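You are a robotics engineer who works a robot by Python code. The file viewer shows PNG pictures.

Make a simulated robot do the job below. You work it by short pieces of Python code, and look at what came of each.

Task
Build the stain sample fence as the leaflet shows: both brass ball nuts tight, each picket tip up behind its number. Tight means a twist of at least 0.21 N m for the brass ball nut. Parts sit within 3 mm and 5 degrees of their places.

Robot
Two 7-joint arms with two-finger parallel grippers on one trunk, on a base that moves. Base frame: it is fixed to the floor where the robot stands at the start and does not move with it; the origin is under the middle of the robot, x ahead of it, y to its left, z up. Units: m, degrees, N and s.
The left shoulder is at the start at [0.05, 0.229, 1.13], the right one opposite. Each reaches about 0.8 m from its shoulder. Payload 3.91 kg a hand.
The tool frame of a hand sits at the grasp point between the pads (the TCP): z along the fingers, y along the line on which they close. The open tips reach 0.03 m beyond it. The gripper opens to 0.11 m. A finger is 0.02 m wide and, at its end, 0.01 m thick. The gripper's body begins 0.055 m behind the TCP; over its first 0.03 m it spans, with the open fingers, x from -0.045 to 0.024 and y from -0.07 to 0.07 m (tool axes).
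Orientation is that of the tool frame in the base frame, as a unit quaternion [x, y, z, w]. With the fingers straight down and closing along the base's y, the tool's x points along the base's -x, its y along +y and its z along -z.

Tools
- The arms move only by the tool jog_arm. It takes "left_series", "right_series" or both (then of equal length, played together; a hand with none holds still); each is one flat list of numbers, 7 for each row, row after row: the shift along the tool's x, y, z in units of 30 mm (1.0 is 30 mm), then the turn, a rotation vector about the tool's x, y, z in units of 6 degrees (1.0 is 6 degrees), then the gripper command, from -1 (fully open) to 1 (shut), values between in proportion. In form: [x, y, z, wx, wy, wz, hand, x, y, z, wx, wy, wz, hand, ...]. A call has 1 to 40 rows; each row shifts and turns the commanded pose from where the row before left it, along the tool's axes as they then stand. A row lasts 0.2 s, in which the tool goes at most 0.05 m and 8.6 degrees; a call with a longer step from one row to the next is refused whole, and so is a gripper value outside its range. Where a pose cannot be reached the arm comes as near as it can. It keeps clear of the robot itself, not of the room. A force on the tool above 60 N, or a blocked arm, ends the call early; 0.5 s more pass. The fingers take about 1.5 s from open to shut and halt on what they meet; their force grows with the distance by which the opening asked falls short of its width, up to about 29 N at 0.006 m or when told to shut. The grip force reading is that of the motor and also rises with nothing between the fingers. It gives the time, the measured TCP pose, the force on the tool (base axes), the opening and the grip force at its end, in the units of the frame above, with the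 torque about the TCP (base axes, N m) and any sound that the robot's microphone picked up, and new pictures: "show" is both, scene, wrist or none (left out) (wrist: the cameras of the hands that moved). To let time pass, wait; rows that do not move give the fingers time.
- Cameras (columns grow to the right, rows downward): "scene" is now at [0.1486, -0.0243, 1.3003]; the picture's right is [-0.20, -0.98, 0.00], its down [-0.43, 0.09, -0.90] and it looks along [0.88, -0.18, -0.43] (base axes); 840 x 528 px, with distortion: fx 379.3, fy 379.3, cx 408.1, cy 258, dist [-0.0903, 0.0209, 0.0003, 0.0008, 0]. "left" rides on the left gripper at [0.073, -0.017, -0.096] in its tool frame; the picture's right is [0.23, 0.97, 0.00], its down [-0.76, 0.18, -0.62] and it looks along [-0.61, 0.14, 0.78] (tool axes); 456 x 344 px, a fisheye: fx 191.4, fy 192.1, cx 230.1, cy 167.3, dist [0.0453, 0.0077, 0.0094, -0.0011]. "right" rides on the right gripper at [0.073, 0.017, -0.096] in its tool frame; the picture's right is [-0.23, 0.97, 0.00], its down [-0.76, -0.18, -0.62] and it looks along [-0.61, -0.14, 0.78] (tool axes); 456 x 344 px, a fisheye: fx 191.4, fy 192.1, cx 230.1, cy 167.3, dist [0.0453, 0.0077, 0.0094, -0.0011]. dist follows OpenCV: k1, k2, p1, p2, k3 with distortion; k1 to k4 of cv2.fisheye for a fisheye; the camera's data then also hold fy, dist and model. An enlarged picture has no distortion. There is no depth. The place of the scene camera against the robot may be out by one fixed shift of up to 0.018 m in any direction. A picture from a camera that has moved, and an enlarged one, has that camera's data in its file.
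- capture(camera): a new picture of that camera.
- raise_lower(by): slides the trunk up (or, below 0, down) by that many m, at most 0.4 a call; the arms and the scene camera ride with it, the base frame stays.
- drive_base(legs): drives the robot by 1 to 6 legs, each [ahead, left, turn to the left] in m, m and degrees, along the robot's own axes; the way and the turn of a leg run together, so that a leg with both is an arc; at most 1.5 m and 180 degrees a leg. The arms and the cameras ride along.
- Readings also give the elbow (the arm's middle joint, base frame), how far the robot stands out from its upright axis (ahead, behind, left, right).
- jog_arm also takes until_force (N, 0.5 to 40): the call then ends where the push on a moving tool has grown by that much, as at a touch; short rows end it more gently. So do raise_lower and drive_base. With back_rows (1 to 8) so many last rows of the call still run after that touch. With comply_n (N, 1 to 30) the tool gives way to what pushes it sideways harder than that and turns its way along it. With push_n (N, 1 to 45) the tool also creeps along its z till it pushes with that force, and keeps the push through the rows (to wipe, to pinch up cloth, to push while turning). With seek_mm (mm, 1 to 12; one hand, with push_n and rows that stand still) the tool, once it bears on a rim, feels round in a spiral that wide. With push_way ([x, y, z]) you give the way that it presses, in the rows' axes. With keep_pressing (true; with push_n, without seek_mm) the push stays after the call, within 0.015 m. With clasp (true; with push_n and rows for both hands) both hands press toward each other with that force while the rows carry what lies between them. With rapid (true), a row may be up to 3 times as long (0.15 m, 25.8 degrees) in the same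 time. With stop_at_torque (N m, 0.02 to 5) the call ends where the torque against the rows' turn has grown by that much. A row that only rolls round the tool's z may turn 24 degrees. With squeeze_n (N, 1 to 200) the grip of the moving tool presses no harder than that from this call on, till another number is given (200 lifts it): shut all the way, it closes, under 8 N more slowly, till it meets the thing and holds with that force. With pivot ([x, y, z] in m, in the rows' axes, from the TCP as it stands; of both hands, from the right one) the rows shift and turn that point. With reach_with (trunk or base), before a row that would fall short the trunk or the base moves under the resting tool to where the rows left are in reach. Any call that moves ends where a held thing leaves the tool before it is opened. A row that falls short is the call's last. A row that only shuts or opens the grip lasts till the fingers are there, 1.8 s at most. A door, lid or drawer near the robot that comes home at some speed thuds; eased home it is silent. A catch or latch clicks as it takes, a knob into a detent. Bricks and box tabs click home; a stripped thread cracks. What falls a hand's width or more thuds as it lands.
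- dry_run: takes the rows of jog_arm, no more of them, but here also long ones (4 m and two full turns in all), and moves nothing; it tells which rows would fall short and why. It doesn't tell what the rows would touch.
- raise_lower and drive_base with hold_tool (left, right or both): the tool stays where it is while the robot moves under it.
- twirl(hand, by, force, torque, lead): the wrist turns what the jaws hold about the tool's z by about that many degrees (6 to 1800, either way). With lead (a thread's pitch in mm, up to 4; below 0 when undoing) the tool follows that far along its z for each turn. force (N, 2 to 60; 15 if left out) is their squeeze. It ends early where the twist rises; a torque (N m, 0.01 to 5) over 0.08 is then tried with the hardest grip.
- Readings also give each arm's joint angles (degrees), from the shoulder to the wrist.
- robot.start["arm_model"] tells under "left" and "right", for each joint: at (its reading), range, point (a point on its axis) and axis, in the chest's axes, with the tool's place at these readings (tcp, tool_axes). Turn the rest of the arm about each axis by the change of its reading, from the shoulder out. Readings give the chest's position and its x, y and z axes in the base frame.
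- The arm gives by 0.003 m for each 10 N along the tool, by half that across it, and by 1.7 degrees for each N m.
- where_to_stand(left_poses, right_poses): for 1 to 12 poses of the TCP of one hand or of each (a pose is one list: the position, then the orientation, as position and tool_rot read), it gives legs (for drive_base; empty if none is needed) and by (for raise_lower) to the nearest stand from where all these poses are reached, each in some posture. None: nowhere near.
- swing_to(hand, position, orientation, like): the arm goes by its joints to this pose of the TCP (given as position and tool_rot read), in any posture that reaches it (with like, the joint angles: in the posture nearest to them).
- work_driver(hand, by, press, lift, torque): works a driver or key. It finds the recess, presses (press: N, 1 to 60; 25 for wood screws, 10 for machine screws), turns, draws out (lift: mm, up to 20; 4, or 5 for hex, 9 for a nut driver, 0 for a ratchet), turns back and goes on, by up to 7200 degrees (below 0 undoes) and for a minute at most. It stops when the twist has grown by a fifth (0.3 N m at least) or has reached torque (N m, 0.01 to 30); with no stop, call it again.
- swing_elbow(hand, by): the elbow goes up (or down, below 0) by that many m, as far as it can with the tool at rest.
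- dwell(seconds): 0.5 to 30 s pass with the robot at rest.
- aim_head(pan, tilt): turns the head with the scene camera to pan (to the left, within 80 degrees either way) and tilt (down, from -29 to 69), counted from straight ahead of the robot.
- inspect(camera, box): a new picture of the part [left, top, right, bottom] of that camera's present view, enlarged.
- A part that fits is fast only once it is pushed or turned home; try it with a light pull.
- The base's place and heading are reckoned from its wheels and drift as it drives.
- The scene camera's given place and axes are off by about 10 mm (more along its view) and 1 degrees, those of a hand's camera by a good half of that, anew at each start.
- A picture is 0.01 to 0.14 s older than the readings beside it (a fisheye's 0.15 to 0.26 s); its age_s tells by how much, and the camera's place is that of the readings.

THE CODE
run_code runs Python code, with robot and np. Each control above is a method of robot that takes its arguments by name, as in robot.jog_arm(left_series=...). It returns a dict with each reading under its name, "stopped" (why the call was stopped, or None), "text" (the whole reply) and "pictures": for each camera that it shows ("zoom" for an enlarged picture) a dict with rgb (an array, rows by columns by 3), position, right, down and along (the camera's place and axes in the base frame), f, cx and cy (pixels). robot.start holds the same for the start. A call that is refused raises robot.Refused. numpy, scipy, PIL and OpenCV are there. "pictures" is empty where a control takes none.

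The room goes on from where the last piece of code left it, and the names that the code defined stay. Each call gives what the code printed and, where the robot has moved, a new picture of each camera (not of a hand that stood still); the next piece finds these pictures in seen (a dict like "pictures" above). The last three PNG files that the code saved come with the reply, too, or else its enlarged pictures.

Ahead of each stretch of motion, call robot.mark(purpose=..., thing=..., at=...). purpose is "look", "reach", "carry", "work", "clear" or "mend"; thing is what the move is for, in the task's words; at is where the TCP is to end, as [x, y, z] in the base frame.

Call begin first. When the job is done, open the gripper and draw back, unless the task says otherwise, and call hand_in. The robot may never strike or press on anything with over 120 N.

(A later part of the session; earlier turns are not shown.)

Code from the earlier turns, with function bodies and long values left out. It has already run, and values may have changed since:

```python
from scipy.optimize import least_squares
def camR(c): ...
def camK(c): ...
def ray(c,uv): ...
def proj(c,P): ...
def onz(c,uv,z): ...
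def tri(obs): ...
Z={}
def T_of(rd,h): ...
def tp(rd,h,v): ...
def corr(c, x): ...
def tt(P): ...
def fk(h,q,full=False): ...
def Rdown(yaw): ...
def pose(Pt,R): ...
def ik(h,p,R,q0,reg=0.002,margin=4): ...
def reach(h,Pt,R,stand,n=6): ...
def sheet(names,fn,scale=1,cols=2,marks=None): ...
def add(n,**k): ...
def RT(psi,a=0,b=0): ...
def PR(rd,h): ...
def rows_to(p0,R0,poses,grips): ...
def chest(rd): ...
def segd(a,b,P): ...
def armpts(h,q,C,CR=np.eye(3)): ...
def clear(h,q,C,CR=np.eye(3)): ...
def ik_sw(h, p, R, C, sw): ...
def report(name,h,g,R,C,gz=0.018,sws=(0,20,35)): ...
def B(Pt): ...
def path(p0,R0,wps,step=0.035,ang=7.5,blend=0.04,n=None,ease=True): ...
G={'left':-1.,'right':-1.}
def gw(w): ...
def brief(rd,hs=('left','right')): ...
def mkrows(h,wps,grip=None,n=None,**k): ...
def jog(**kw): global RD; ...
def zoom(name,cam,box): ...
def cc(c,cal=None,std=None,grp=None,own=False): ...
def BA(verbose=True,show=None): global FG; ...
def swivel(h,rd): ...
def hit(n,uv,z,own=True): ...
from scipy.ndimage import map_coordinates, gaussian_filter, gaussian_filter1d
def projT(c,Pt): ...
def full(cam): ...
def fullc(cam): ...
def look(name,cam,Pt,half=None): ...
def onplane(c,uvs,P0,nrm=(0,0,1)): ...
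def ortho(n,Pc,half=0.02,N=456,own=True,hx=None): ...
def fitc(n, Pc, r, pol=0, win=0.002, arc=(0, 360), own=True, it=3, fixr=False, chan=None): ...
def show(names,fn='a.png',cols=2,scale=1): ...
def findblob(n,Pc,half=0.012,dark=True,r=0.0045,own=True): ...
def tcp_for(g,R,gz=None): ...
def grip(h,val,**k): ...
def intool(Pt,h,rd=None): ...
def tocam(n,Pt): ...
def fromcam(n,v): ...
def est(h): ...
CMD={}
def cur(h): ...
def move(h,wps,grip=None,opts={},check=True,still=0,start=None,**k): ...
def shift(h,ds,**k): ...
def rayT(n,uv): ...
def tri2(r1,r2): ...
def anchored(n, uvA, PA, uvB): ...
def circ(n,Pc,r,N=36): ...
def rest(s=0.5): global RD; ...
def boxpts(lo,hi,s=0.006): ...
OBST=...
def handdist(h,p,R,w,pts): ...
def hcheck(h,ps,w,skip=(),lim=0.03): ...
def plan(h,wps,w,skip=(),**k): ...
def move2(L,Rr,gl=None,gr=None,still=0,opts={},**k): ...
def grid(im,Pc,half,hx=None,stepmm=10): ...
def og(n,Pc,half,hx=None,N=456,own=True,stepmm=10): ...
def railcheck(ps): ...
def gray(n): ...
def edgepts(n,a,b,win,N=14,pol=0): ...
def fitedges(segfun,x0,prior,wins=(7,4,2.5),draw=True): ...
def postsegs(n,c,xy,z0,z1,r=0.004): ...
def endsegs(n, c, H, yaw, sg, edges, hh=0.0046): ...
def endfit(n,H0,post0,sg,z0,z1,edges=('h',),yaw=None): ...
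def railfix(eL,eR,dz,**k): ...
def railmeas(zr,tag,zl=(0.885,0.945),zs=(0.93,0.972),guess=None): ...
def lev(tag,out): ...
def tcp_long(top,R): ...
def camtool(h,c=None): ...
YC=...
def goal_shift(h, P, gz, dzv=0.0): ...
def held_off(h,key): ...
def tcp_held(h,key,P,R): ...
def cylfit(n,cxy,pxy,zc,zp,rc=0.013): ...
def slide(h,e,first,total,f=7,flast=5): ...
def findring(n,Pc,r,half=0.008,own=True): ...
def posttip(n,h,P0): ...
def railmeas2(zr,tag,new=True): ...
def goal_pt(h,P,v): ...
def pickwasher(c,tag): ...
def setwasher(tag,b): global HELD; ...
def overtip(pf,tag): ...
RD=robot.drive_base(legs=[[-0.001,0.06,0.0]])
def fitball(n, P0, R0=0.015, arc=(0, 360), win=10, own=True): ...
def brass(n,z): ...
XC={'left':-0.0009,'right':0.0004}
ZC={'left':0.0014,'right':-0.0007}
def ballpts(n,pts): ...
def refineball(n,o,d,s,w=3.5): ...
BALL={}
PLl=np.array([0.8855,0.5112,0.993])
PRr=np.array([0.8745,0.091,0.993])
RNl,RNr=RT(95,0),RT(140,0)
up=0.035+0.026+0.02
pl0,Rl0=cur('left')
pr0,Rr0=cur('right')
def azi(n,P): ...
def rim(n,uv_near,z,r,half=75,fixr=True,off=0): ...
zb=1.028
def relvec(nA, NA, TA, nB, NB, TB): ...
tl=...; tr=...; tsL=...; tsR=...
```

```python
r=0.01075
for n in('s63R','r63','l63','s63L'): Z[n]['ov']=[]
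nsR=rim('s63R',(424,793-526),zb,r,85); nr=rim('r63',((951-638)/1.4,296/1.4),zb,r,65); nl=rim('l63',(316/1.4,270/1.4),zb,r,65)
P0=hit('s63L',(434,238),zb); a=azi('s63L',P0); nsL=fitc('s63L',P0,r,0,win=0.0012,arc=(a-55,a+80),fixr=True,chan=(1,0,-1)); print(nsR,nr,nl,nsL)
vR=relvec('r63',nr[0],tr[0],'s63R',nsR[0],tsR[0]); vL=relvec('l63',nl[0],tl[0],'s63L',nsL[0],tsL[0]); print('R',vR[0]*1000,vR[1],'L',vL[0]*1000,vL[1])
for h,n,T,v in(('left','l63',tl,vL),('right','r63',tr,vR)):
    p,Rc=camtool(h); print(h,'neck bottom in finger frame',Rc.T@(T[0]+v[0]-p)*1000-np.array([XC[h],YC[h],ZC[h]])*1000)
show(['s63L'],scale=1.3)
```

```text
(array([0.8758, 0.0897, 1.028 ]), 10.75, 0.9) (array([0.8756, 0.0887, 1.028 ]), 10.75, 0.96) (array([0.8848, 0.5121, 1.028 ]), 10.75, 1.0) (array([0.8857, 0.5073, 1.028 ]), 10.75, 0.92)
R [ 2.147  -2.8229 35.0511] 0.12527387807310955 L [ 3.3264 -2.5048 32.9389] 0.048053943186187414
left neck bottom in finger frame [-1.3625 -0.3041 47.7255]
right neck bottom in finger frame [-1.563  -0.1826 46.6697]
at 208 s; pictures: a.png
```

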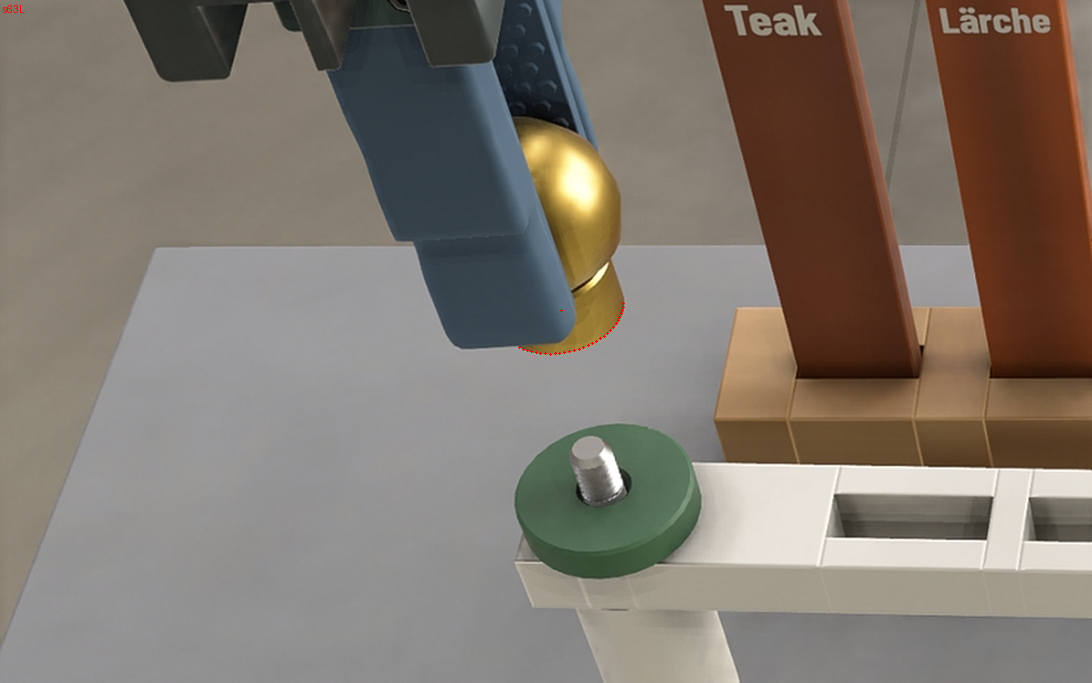

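```python
def washer(n,P,half=80):
    a=azi(n,P); return fitc(n,[P[0],P[1],0.982],0.0163,0,win=0.0009,arc=(a-half,a+half),fixr=True)
WOFF={}
for k,n,T in(('l','l63',tl),('r','r63',tr),('sL','s63L',tsL),('sR','s63R',tsR)):
    w=washer(n,T[0]); WOFF[k]=T[0]-w[0]; print(k,w,WOFF[k]*1000)
W={}
for h,v in(('left',vL[0]),('right',vR[0])):
    p0,R0=cur(h); W[h]=[(p0-[v[0],v[1],0.012],R0),(p0-v+[0,0,0.003],R0)]
NK={'left':tocam('l63',tl[0]+vL[0]),'right':tocam('r63',tr[0]+vR[0])}
move2(W['left'],W['right'],step=0.01,blend=0.004,still=3)
def nutcheck(tag,hs=('left','right')):
    out={}
    for h,k,ks,Th,Ts in(('left','l','sL',tl,tsL),('right','r','sR',tr,tsR)):
        if h not in hs: continue
        n,ns=k+tag,'s'+tag+ks[1]; look(n,h,Th[0],half=36); look(ns,'scene',Ts[0]+[0,0,0.005])
        N=fromcam(n,NK[h]); a=azi(n,N); Nh=fitc(n,N,r,0,win=0.0008,arc=(a-60,a+60),fixr=True,chan=(1,0,-1))
        wh=washer(n,N,70); T1=wh[0]+WOFF[k]; ws=washer(ns,Ts[0],70 if h=='right' else 50); T2=ws[0]+WOFF[ks]
        P0=T2+(Nh[0]-T1); a=azi(ns,P0); Ns=fitc(ns,P0,r,0,win=0.0012,arc=(a-55,a+80) if h=='left' else (a-85,a+85),fixr=True,chan=(1,0,-1))
        v=relvec(n,Nh[0],T1,ns,Ns[0],T2); print(h,'q',Nh[2],wh[2],ws[2],Ns[2],'hand only',(Nh[0]-T1)*1000,'both',v[0]*1000,round(v[1],2)); out[h]=v[0]
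    return out
V=nutcheck('64'); show(['l64','r64'],scale=1.4); show(['s64L','s64R'],'b.png',cols=1)
```

```text
l (array([0.8817, 0.5131, 0.982 ]), 16.3, 0.94) [ 0.0991  0.4396 11.    ]
r (array([0.8728, 0.0917, 0.982 ]), 16.3, 0.99) [ 0.682  -0.1042 11.    ]
sL (array([0.8846, 0.5104, 0.982 ]), 16.3, 0.8) [-0.2291  0.2763 11.    ]
sR (array([0.8731, 0.0926, 0.982 ]), 16.3, 0.81) [ 0.4703  0.0637 11.    ]
left 5 {'postL': (21, 'fing', 4)}
right 5 {'postR': (18, 'fing', 4)}
hands apart 0.4211431837936254
t 209.2 stopped None chest [0.4046 0.3477 1.28  ] []
left p [0.8826 0.5155 1.0444] psi 95.1 a 0.2 ytilt -0.14 w 0.0307 gf 28.6 F [ 0.1  0.3 -0.6] M [ 0.    0.   -0.01] 
   q [95.1, 38.3, -105.3, 96.6, -87.1, 77.4, 152.7] elbow [0.7074 0.7497 1.2937] leaf clear 0.099
right p [0.8748 0.0929 1.0395] psi 139.8 a 0.3 ytilt -0.26 w 0.0304 gf 28.9 F [-0.5  0.2 -1.1] M [0.   0.04 0.  ] 
   q [77.8, 51.6, -82.8, 99.6, -97.9, 89.0, -92.3] elbow [ 0.6545 -0.1125  1.2406] leaf clear 0.158
TEXT: ["left joints allow a turn about the tool's z of: [320.0, -20.0]", "right joints allow a turn about the tool's z of: [260.0, -80.0]", 'stops so far: 1']
left q 1.0 0.68 0.8 0.73 hand only [-0.0685 -0.3875  2.0856] both [-0.2343  0.1326  3.0944] 0.45
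right q 0.98 0.42 0.76 0.38 hand only [-0.392  -0.276   0.3094] both [-0.2873 -0.3998 -0.025 ] 0.01
at 209 s; pictures: scene, right, left, a.png, b.png
```

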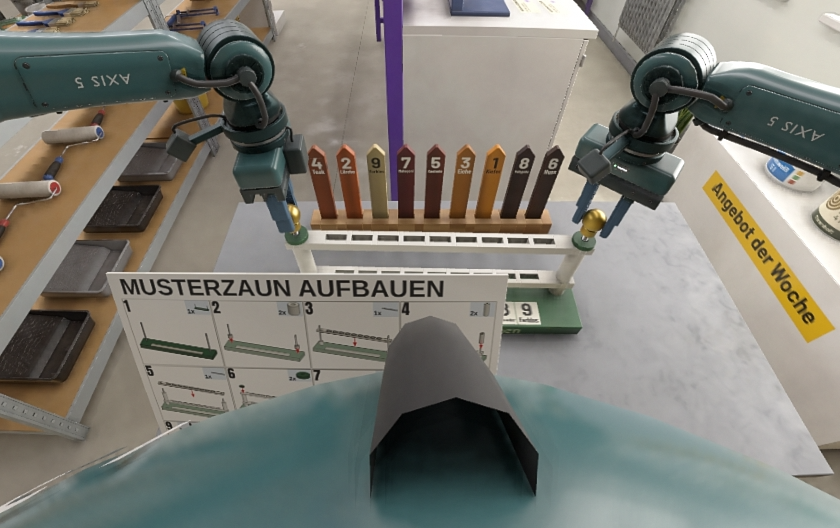

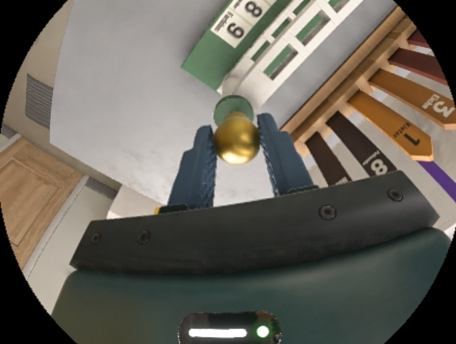

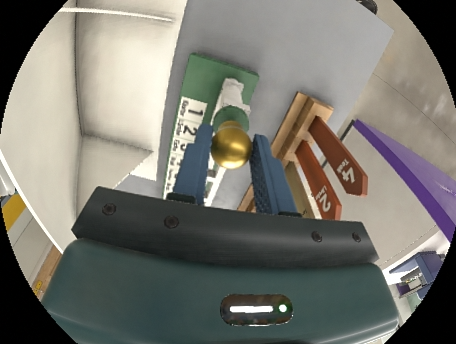

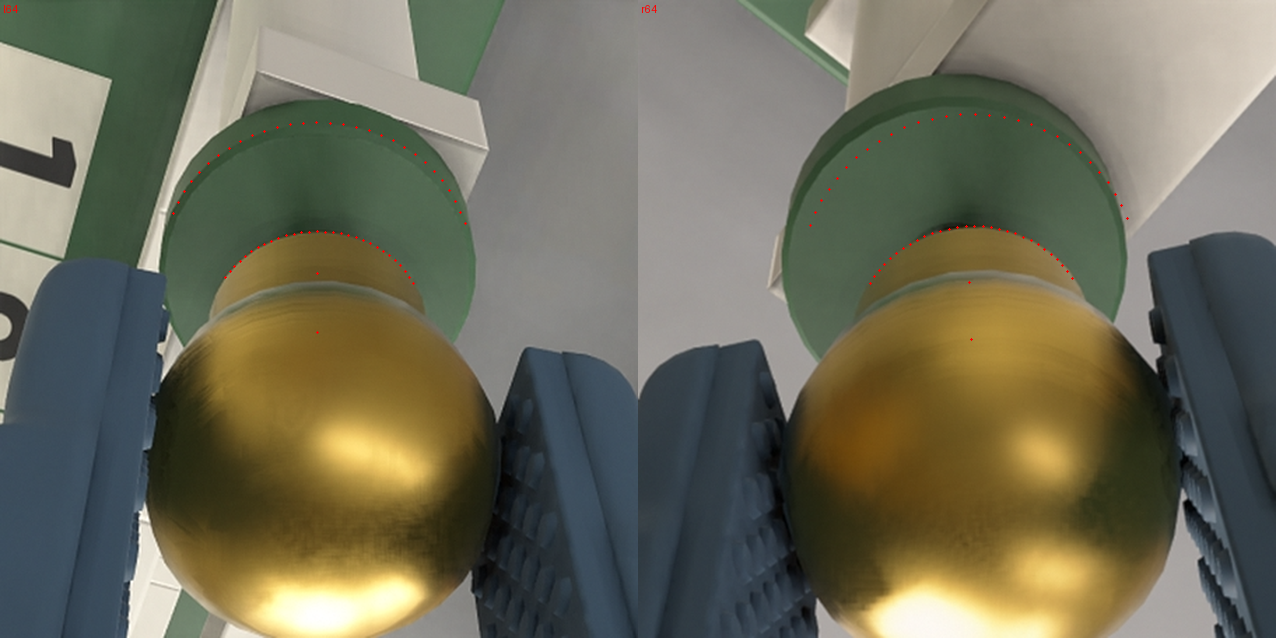

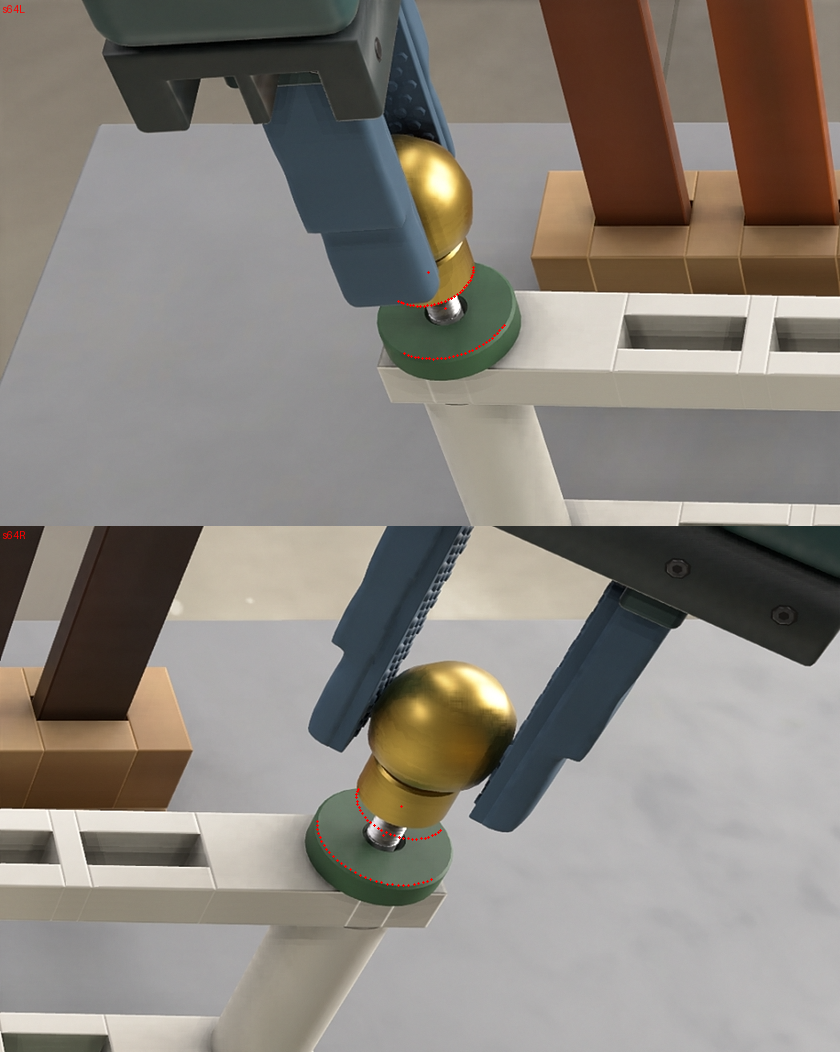

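```python
z0=est('left')[0][2]
rd=shift('left',[[0.0002,0,-0.010]],step=0.002,opts=dict(until_force=3),ease=False); rest()
print('went',(est('left')[0][2]-z0)*1000)
look('s65L','scene',tsL[0]+[0,0,0.005],half=45); look('l65','left',tl[0],half=36)
P0=hit('s65L',projT(cc('s65L',own=True),tsL[0]),0.993); a=azi('s65L',P0)
w=washer('s65L',tsL[0],50); T2=w[0]+WOFF['sL']
for dz in(0,-0.001,-0.002,-0.003):
    print(dz,(fitc('s65L',T2+[0,0,dz],r,0,win=0.0012,arc=(a-55,a+80),fixr=True,chan=(1,0,-1))[0]-T2)*1000)
Z['s65L']['ov']=Z['s65L']['ov'][:4]; show(['s65L']); show(['l65'],'b.png')
```

```text
t 211.1 stopped stopped in row 6 (left hand): the force on the tool changed by as much as was asked; the commanded pose now lies on the row's line, as far along as the tool got chest [0.4041 0.3464 1.2843] []
left p [0.8837 0.5143 1.0367] psi 95.1 a 0.2 ytilt -0.14 w 0.0307 gf 29.5 F [-0.7 -0.6 -1.8] M [0.04 0.02 0.01] 
   q [94.4, 37.9, -106.4, 96.1, -87.7, 75.9, 152.8] elbow [0.7134 0.7515 1.2971] leaf clear 0.098
TEXT: ["left joints allow a turn about the tool's z of: [320.0, -20.0]", 'stops so far: 1', "stopped in row 6 (left hand): the force on the tool changed by as much as was asked; the commanded pose now lies on the row's line, as far along as the tool got"]
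went -8.250016461305076
0 [-0.0044 -0.7466  0.    ]
-0.001 [ 0.9561 -1.7769 -1.    ]
-0.002 [-0.1553 -1.2763 -2.    ]
-0.003 [ 0.6618 -0.8859 -3.    ]
at 212 s; pictures: scene, left, a.png, b.png
```

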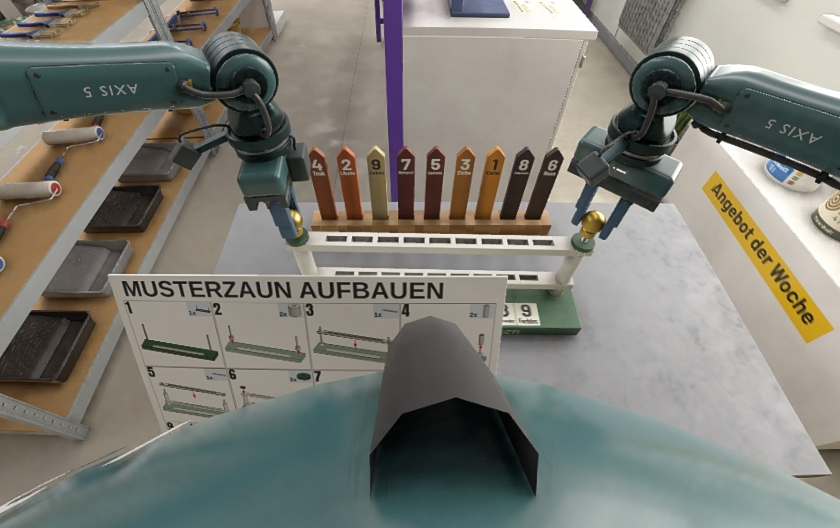

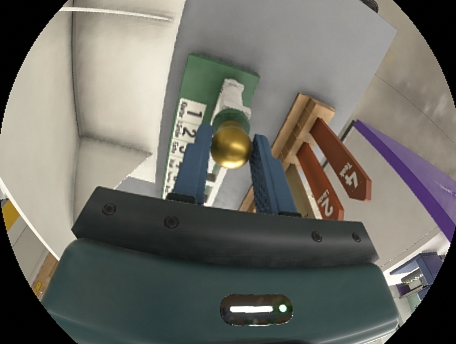

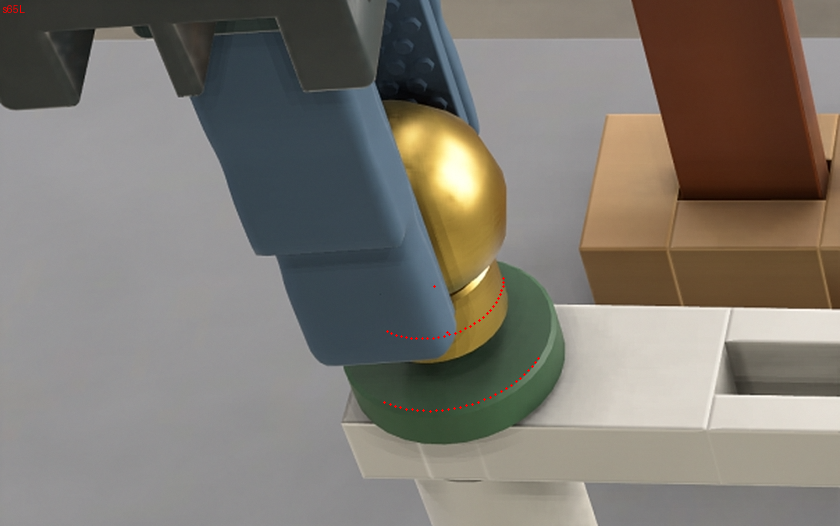

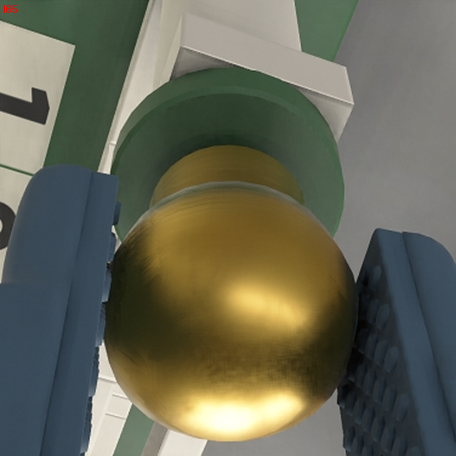

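```python
robot.mark(purpose="work", thing="left brass ball nut", at=B(est('left')[0]-[0,0,0.006]))
z0=est('left')[0]
rows=[]
for a in [10,16]+[20]*13+[14]: rows+=[0,0,0,0,0,a/6,1.0]
jog(left_series=rows,push_n=3,pivot=[-0.001,0,0.047],stop_at_torque=0.15); CMD['left']=None
rest(); brief(RD,['left']); print((est('left')[0]-z0)*1000)
look('s66L','scene',tsL[0]+[0,0,0.005],half=45); look('l66','left',tl[0],half=36); show(['s66L']); show(['l66'],'b.png')
```

```text
t 215.4 stopped None chest [0.4036 0.3458 1.284 ] []
left p [0.8825 0.5133 1.0357] psi 154.7 a 0.3 ytilt -0.14 w 0.0307 gf 28.9 F [-2.1 -0.3  3. ] M [-0.06  0.02  0.  ] 
   q [89.3, 38.5, -99.7, 96.1, -91.4, 80.1, -147.3] elbow [0.7091 0.7542 1.2767] leaf clear 0.096
TEXT: ["left joints allow a turn about the tool's z of: [20.0, -320.0]", 'stops so far: 1']
t 215.9 stopped None chest [0.4036 0.3458 1.284 ] []
left p [0.8825 0.5133 1.0357] psi 154.7 a 0.3 ytilt -0.14 w 0.0307 gf 29.1 F [-2.2 -0.2  3.3] M [-0.   -0.02  0.01] 
   q [89.3, 38.5, -99.7, 96.1, -91.3, 80.2, -147.3] elbow [0.7091 0.7542 1.2767] leaf clear 0.096
TEXT: ['stops so far: 1']
[-2.2385 -0.995  -0.7147]
at 216 s; pictures: scene, left, a.png, b.png
```

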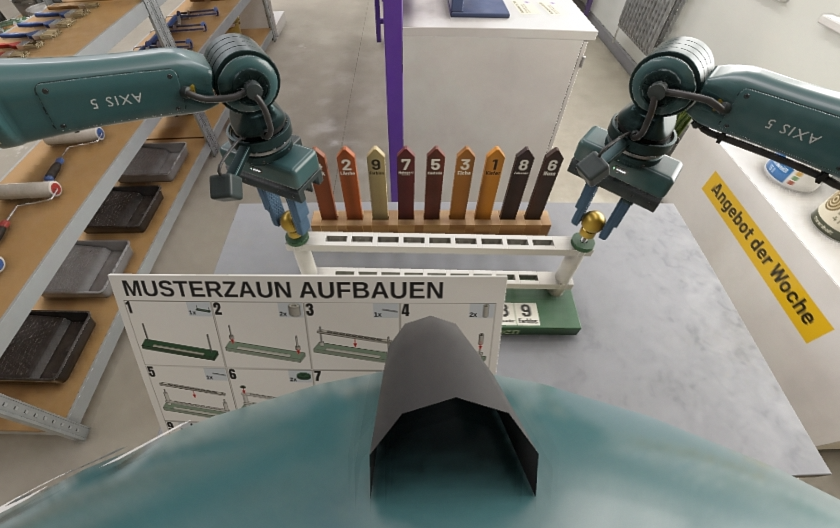

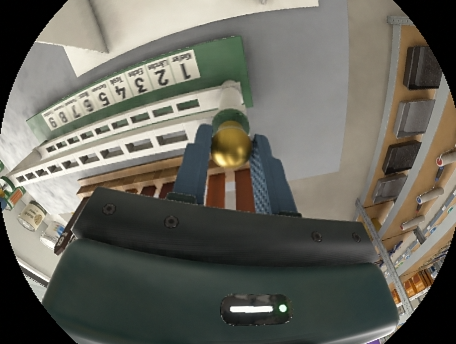

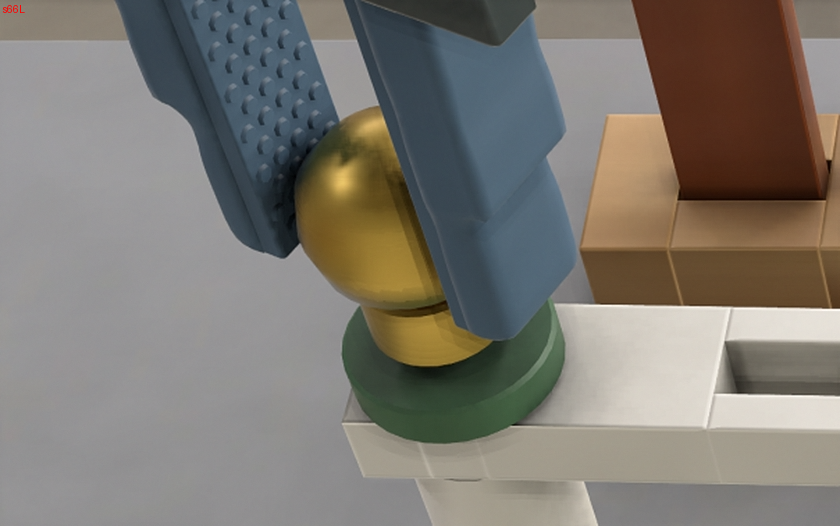

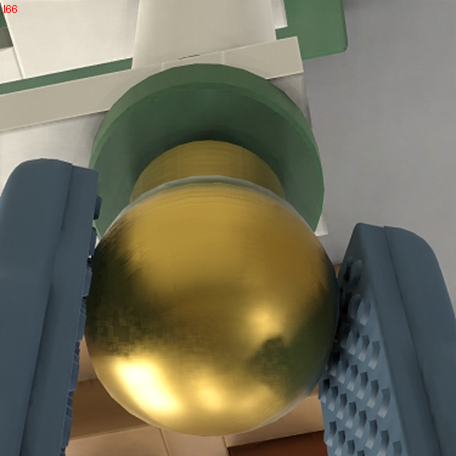

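```python
shift('left',[[-0.0006,0,0.0008]],still=2)
RD=robot.twirl(hand='left',by=1800,force=15,torque=0.3,lead=1.25); CMD['left']=None; brief(RD,['left'])
G['left']=gw(RD['left_width'])
look('s67L','scene',tsL[0]+[0,0,0.005],half=45); look('l67','left',tl[0],half=36); show(['s67L']); show(['l67'],'b.png')
```

```text
t 217.0 stopped None chest [0.404  0.3459 1.284 ] []
left p [0.8825 0.5133 1.0357] psi 154.9 a 0.3 ytilt -0.14 w 0.0307 gf 28.9 F [ 0.2 -0.6  2. ] M [ 0.02  0.04 -0.03] 
   q [89.3, 38.6, -99.8, 96.3, -91.4, 80.1, -147.0] elbow [0.7096 0.7519 1.2762] leaf clear 0.095
TEXT: ["left joints allow a turn about the tool's z of: [20.0, -320.0]", 'stops so far: 1']
t 286.3 stopped None chest [0.4042 0.347  1.2842] []
left p [0.8841 0.5125 1.0384] psi 154.1 a 0.9 ytilt 0.84 w 0.0479 gf 0.1 F [-1.   0.4  0.3] M [-0.03 -0.01  0.  ] 
   q [77.6, 38.3, -83.4, 96.1, -100.2, 90.6, -148.4] elbow [0.7082 0.7503 1.23  ] leaf clear 0.097
TEXT: ['stops so far: 1', 'fingers rolled: 1080.0', 'strokes: 7']
at 286 s; pictures: scene, right, left, a.png, b.png
```

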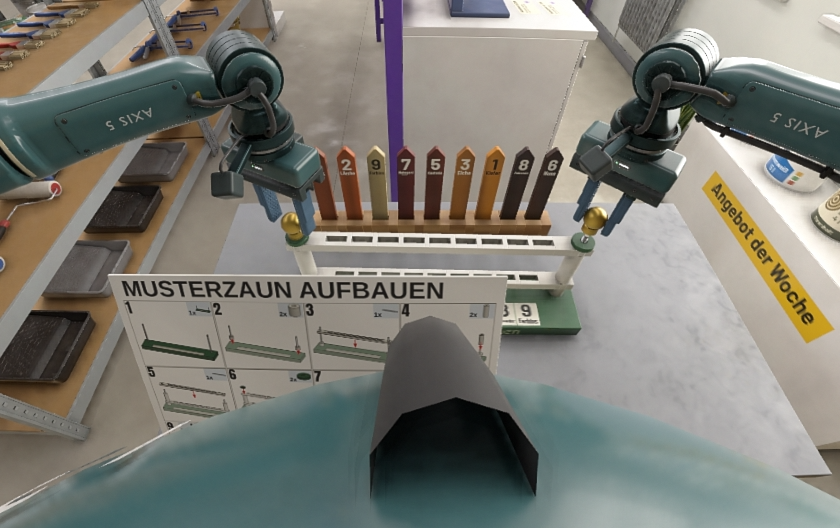

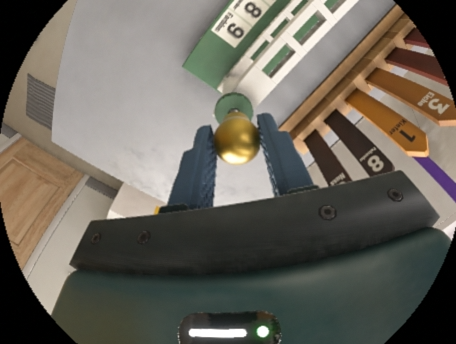

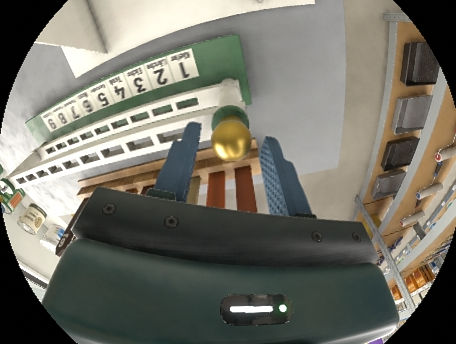

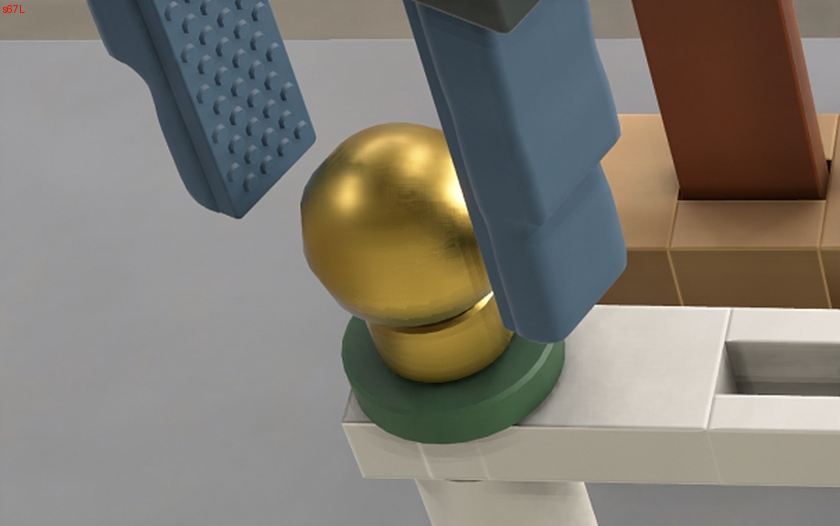

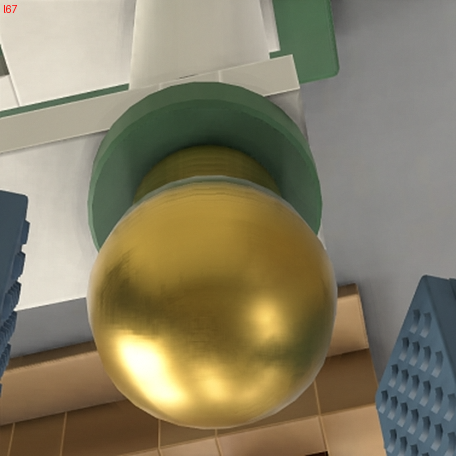

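```python
print(RD['text']); brief(RD,['right'])
n='s67L'; w=washer(n,tsL[0],70); print(w); a=azi(n,w[0])
P0=hit(n,(440,338),0.983); nk=fitc(n,P0,r,0,win=0.0012,arc=(a-75,a+60),fixr=True,chan=(1,0,-1)); print(nk)
o=tt(cc(n,own=True)['position']); d=nk[0]-o; T=w[0]+WOFF['sL']; t=((T-o)[:2]@d[:2])/(d[:2]@d[:2]); print('neck bottom above washer mm',((o+d*t)[2]-0.982)*1000)
o,d,s=refineball('l67',*ballpts('l67',[(88,302),(337,300),(212,176),(212,428)])); p,Rc=camtool('left'); print('ball in finger frame',Rc.T@(o+d*0.01565/s-p)*1000-np.array([XC['left'],YC['left'],ZC['left']])*1000)
show([n]); show(['l67'],'b.png')
```

```text
time: 286.3
left_position: [1.0129, 0.1354, 1.0384]
left_tool_rot: [0.41, 0.912, 0.008, 0.0]
left_wrist_force: [-0.8, 0.8, 0.3]
left_mean force: [0.1, 0.07, 0.14]
left_moment: [-0.03, 0.0, 0.0]
left_width: 0.0479
left_finger_force: 0.1
left_joint angles: [77.6, 38.3, -83.4, 96.1, -100.2, 90.6, -148.4]
left_elbow: [0.9413, 0.4224, 1.23]
right_position: [0.843, -0.2482, 1.0474]
right_tool_rot: [0.52, 0.854, -0.001, 0.0]
right_wrist_force: [0.5, -0.1, 0.0]
right_mean force: [-0.13, 0.04, -0.64]
right_moment: [-0.02, -0.03, -0.03]
right_width: 0.0304
right_finger_force: 29.3
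right_joint angles: [78.2, 51.7, -82.6, 99.7, -97.6, 89.5, -92.2]
right_elbow: [0.5651, -0.3571, 1.2445]
trunk travel left (down, up): [-0.504, -0.001]
robot x, y, heading: [0.5039, 0.1666, -22.7]
stands out: [0.526, 0.295, 0.47, 0.525]
chest position: [0.5062, 0.166, 1.2842]
chest axes: [[0.923, -0.3847, -0.0001], [0.3847, 0.923, 0.0], [0.0001, -0.0001, 1.0]]
head pan, tilt: [0.0, 51.9]
stops so far: 1
fingers rolled: 1080.0
strokes: 7
t 286.3 stopped None chest [0.4042 0.347  1.2842] []
right p [0.8738 0.0931 1.0474] psi 139.8 a 0.1 ytilt -0.10 w 0.0304 gf 29.3 F [0.5 0.1 0. ] M [-0.01 -0.04 -0.03] 
   q [78.2, 51.7, -82.6, 99.7, -97.6, 89.5, -92.2] elbow [ 0.6587 -0.1138  1.2445] leaf clear 0.161
TEXT: ['stops so far: 1', 'fingers rolled: 1080.0', 'strokes: 7']
(array([0.8844, 0.5103, 0.982 ]), 16.3, 0.81)
(array([0.8838, 0.5105, 0.983 ]), 10.75, 0.98)
neck bottom above washer mm 0.6368333527018155
ball in finger frame [ 1.3919 -0.4557 29.1536]
at 286 s; pictures: a.png, b.png
```

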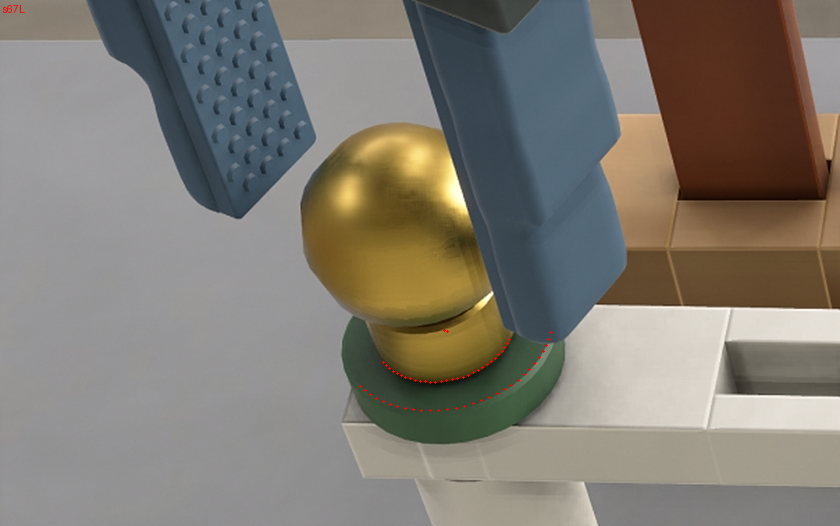

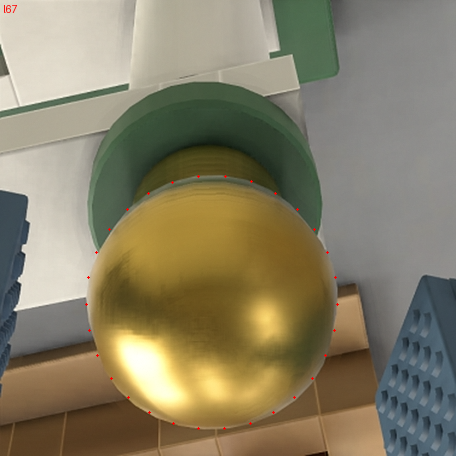

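```python
Pb=o+d*0.01565/s; p0,R0=cur('left'); psi=np.degrees(np.arctan2(R0[0,1],-R0[1,1])); Rn=RT(psi,0)
pf_=p+Rc@np.array([XC['left'],YC['left'],ZC['left']]); dd=(Pb-0.020*Rn[:,2])-pf_; print(dd*1000)
move('left',[(p0+dd,Rn)],start=(p0,R0),step=0.005,still=2)
RD=robot.twirl(hand='left',by=720,force=15,torque=0.3,lead=1.25); CMD['left']=None; print(RD['text'][-500:]); brief(RD,['left'])
G['left']=gw(RD['left_width'])
look('s68L','scene',tsL[0]+[0,0,0.005],half=45); look('l68','left',tl[0],half=36); show(['s68L']); show(['l68'],'b.png')
```

```text
[-1.4439  0.6567 -9.1452]
t 287.6 stopped None chest [0.4042 0.347  1.2842] []
left p [0.883  0.5128 1.0284] psi 154.2 a 0.3 ytilt -0.16 w 0.0479 gf 0.1 F [-0.4  0.   0. ] M [-0.04  0.01  0.  ] 
   q [76.4, 38.7, -83.5, 96.1, -100.6, 89.0, -148.8] elbow [0.7012 0.7545 1.2242] leaf clear 0.094
TEXT: ["left joints allow a turn about the tool's z of: [20.0, -330.0]", 'stops so far: 1']
ight_joint angles: [78.7, 51.7, -82.2, 99.8, -97.1, 90.2, -92.2]
right_elbow: [0.5632, -0.3557, 1.2435]
trunk travel left (down, up): [-0.504, -0.001]
robot x, y, heading: [0.5039, 0.1666, -22.7]
stands out: [0.575, 0.295, 0.471, 0.526]
chest position: [0.5062, 0.166, 1.2842]
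chest axes: [[0.923, -0.3847, -0.0001], [0.3847, 0.923, 0.0], [0.0001, -0.0001, 1.0]]
head pan, tilt: [0.0, 51.9]
stops so far: 1
fingers rolled: 184.0
strokes: 4
stopped: the twist at the wrist rose to the torque asked for
t 321.4 stopped the twist at the wrist rose to the torque asked for chest [0.4042 0.347  1.2842] []
left p [0.8834 0.5127 1.0321] psi -37.1 a 0.6 ytilt 0.61 w 0.0472 gf 0.1 F [ 0.2 -0.   0.3] M [0.   0.   0.01] 
   q [68.2, 37.3, -71.5, 95.7, -106.1, 96.1, 17.9] elbow [0.6968 0.7487 1.1935] leaf clear 0.077
TEXT: ['stops so far: 1', 'fingers rolled: 184.0', 'strokes: 4', 'stopped: the twist at the wrist rose to the torque asked for']
at 321 s; pictures: scene, right, left, a.png, b.png
```

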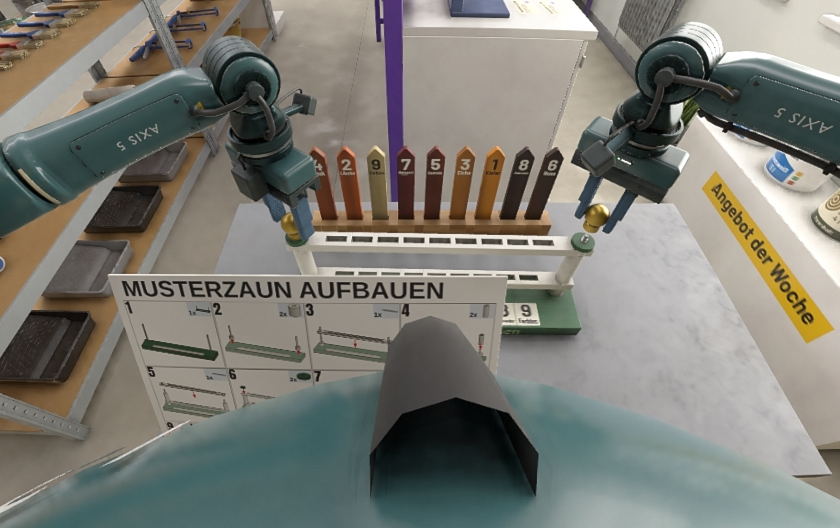

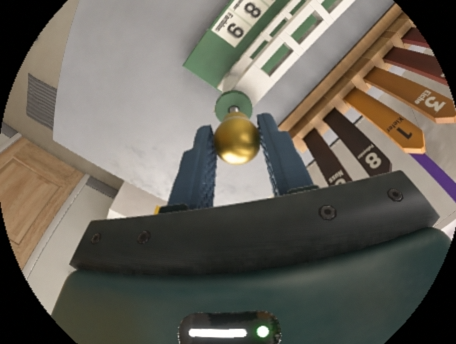

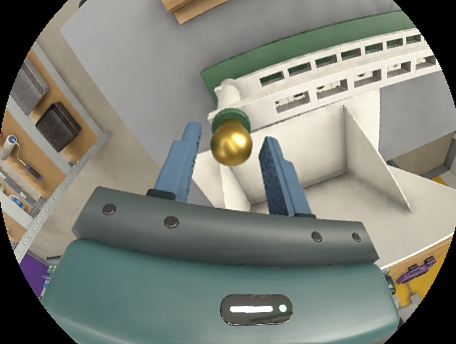

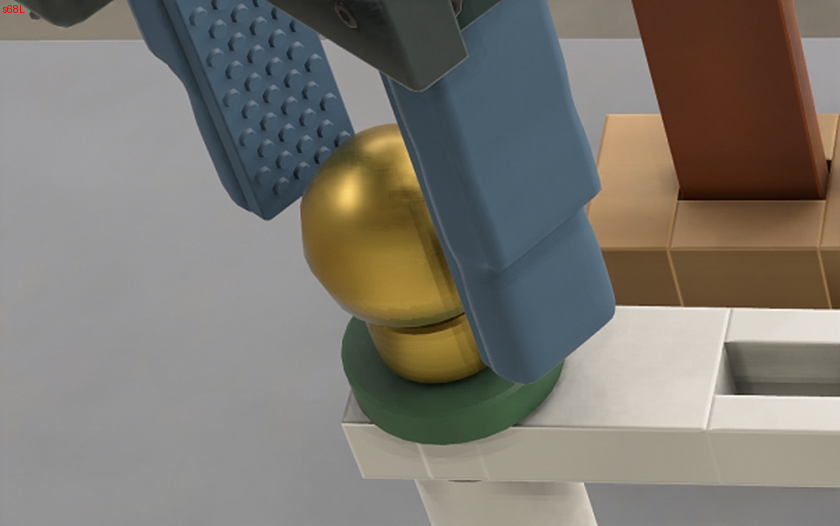

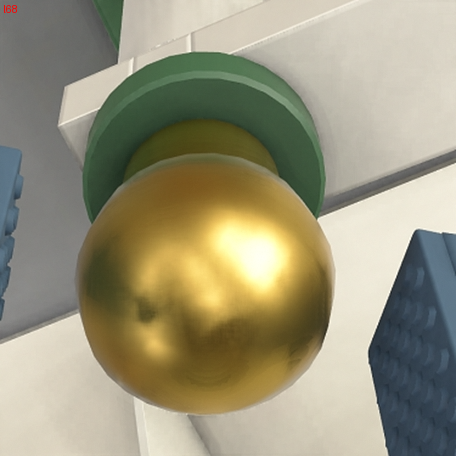

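```python
rest()
look('r69','right',tr[0]+[0,0,0.005],half=36); look('s69R','scene',tsR[0]+[0,0,0.005],half=50)
def findwasher(n,P):
    Pc=np.array([P[0],P[1],0.982]); Pc=findring(n,Pc,0.0163,0.004); return washer(n,Pc,80)
def findneck(ns,P0,arc):
    best=None; keep=list(Z[ns].get('ov',[]))
    for dz in np.arange(-0.005,0.0051,0.001):
        uv=projT(cc(ns,own=True),P0+[0,0,dz]); f=fitc(ns,hit(ns,uv,P0[2]),r,0,win=0.0012,arc=arc,fixr=True,chan=(1,0,-1))
        if best is None or f[2]>best[2]: best=f
    Z[ns]['ov']=keep; return fitc(ns,best[0],r,0,win=0.0006,arc=arc,fixr=True,chan=(1,0,-1))
def rightnut(n,ns):
    N=fromcam(n,NK['right']); a=azi(n,N); Nh=fitc(n,N,r,0,win=0.0008,arc=(a-60,a+60),fixr=True,chan=(1,0,-1))
    wh=findwasher(n,N); T1=wh[0]+WOFF['r']; ws=findwasher(ns,tsR[0]); T2=ws[0]+WOFF['sR']
    P0=T2+(Nh[0]-T1); a=azi(ns,P0); Ns=findneck(ns,P0,(a-85,a+85)); v=relvec(n,Nh[0],T1,ns,Ns[0],T2)
    print('q',Nh[2],wh[2],ws[2],Ns[2],'hand only',(Nh[0]-T1)*1000,'both',v[0]*1000,round(v[1],2)); show([n],scale=1.3); show([ns],'b.png'); return v[0]
v=rightnut('r69','s69R')
```

```text
q 0.98 1.0 0.92 0.91 hand only [ 1.0939 -0.1425 14.8097] both [ 0.5691  0.4766 16.483 ] 0.16
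at 322 s; pictures: scene, a.png, b.png
```

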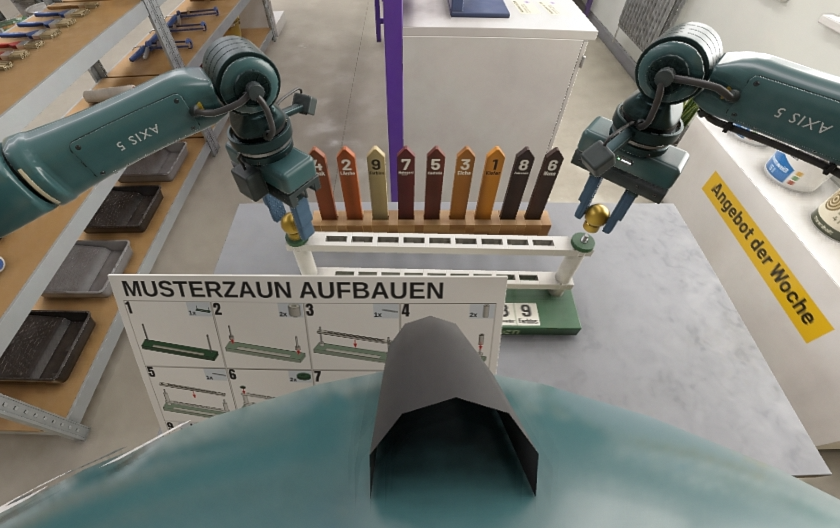

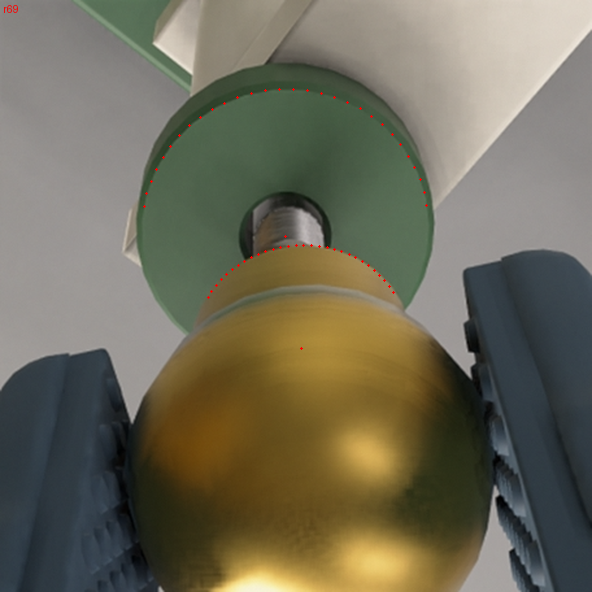

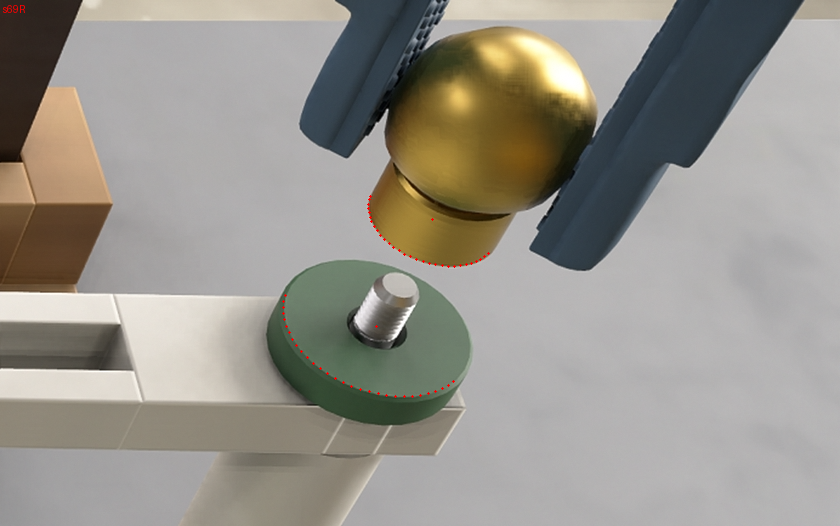

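```python
OBST['nutL']=boxpts([0.869,0.495,1.0],[0.901,0.527,1.025],0.008)
pl0,Rl0=cur('left'); pr0,Rr0=cur('right')
robot.mark(purpose="clear", thing="left brass ball nut", at=B([0.95,0.71,1.12]))
move2([(pl0+[0,0,0.06],Rl0),([0.95,0.71,1.12],RT(-90,25))],[(pr0-[v[0],v[1],0.006],Rr0),(pr0-v+[0,0,0.003],Rr0)],blend=0.02,still=3)
look('r70','right',tr[0]+[0,0,0.005],half=36); look('s70R','scene',tsR[0]+[0,0,0.005],half=50); v=rightnut('r70','s70R')
```

```text
left 12 {'postL': (30, 'fing', 0), 'nutL': (0, 'fing', 0)}
right 12 {'postR': (16, 'fing', 11)}
hands apart 0.4203583314644681
t 325.8 stopped None chest [0.4042 0.347  1.2842] []
left p [0.9487 0.7104 1.1204] psi -89.8 a 25.1 ytilt -0.12 w 0.0472 gf 0.2 F [0.9 0.4 0.3] M [ 0.03 -0.02 -0.01] 
   q [72.7, 51.8, -56.5, 63.9, -83.3, 98.1, -78.1] elbow [0.6537 0.8109 1.234 ] leaf clear 0.173
right p [0.8744 0.0928 1.0407] psi 139.8 a 0.2 ytilt -0.04 w 0.0304 gf 29.0 F [ 0.4 -0.1 -0.4] M [0.01 0.   0.02] 
   q [77.3, 51.7, -82.8, 99.5, -98.3, 88.7, -92.4] elbow [ 0.6568 -0.113   1.2412] leaf clear 0.159
TEXT: ["left joints allow a turn about the tool's z of: [90.0, -250.0]", "right joints allow a turn about the tool's z of: [260.0, -80.0]", 'stops so far: 1']
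q 0.97 0.92 0.73 0.89 hand only [ 2.6011 -3.15    0.9234] both [-0.7482  0.7899 11.5509] 0.39
at 326 s; pictures: scene, right, left, a.png, b.png
```

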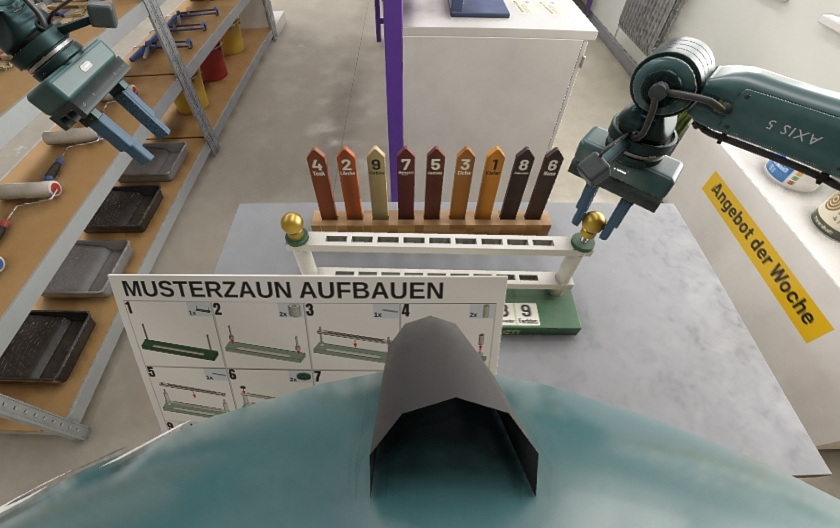

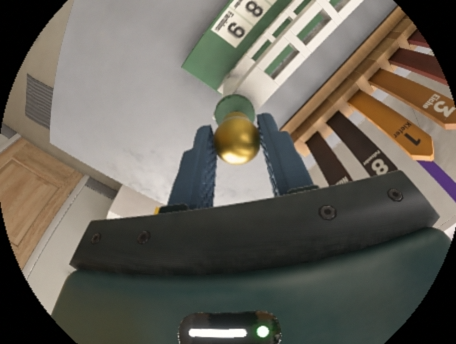

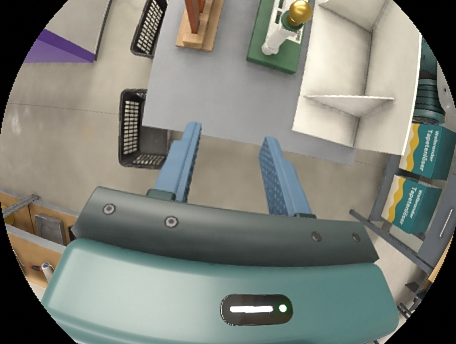

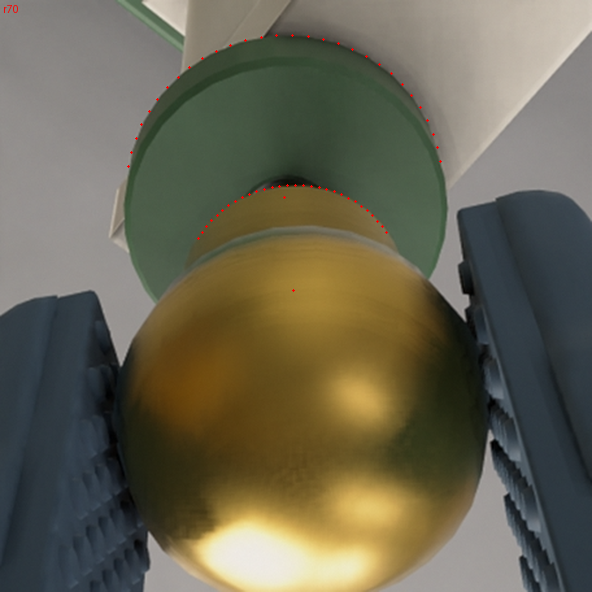

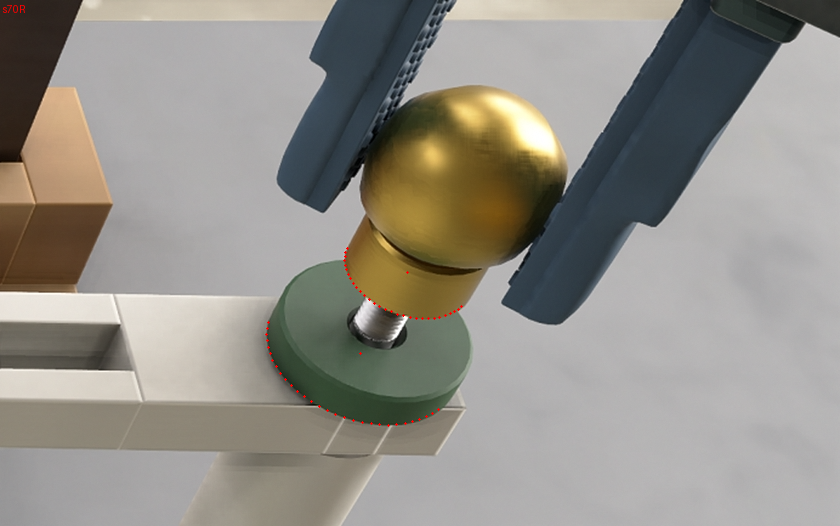

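```python
def rightnut2(n,ns,uvh,uvs):
    Z[n]['ov']=[]; Z[ns]['ov']=[]
    N=fromcam(n,NK['right']); a=azi(n,N); Nh=fitc(n,N,r,0,win=0.0008,arc=(a-60,a+60),fixr=True,chan=(1,0,-1))
    wh=washer(n,hit(n,uvh,0.982),80); T1=wh[0]+WOFF['r']; ws=washer(ns,hit(ns,uvs,0.982),80); T2=ws[0]+WOFF['sR']
    P0=T2+(Nh[0]-T1); a=azi(ns,P0); Ns=findneck(ns,P0,(a-85,a+85)); v=relvec(n,Nh[0],T1,ns,Ns[0],T2)
    print('q',Nh[2],wh[2],ws[2],Ns[2],'hand only',(Nh[0]-T1)*1000,'both',v[0]*1000,round(v[1],2)); show([n],scale=1.3); show([ns],'b.png'); return v[0]
v=rightnut2('r70','s70R',(286/1.3,221/1.3),(376,328))
```

```text
q 0.97 0.94 0.92 0.89 hand only [ 0.7528 -0.9352  0.9234] both [ 0.021  -0.0744  3.2455] 0.16
at 326 s; pictures: a.png, b.png
```

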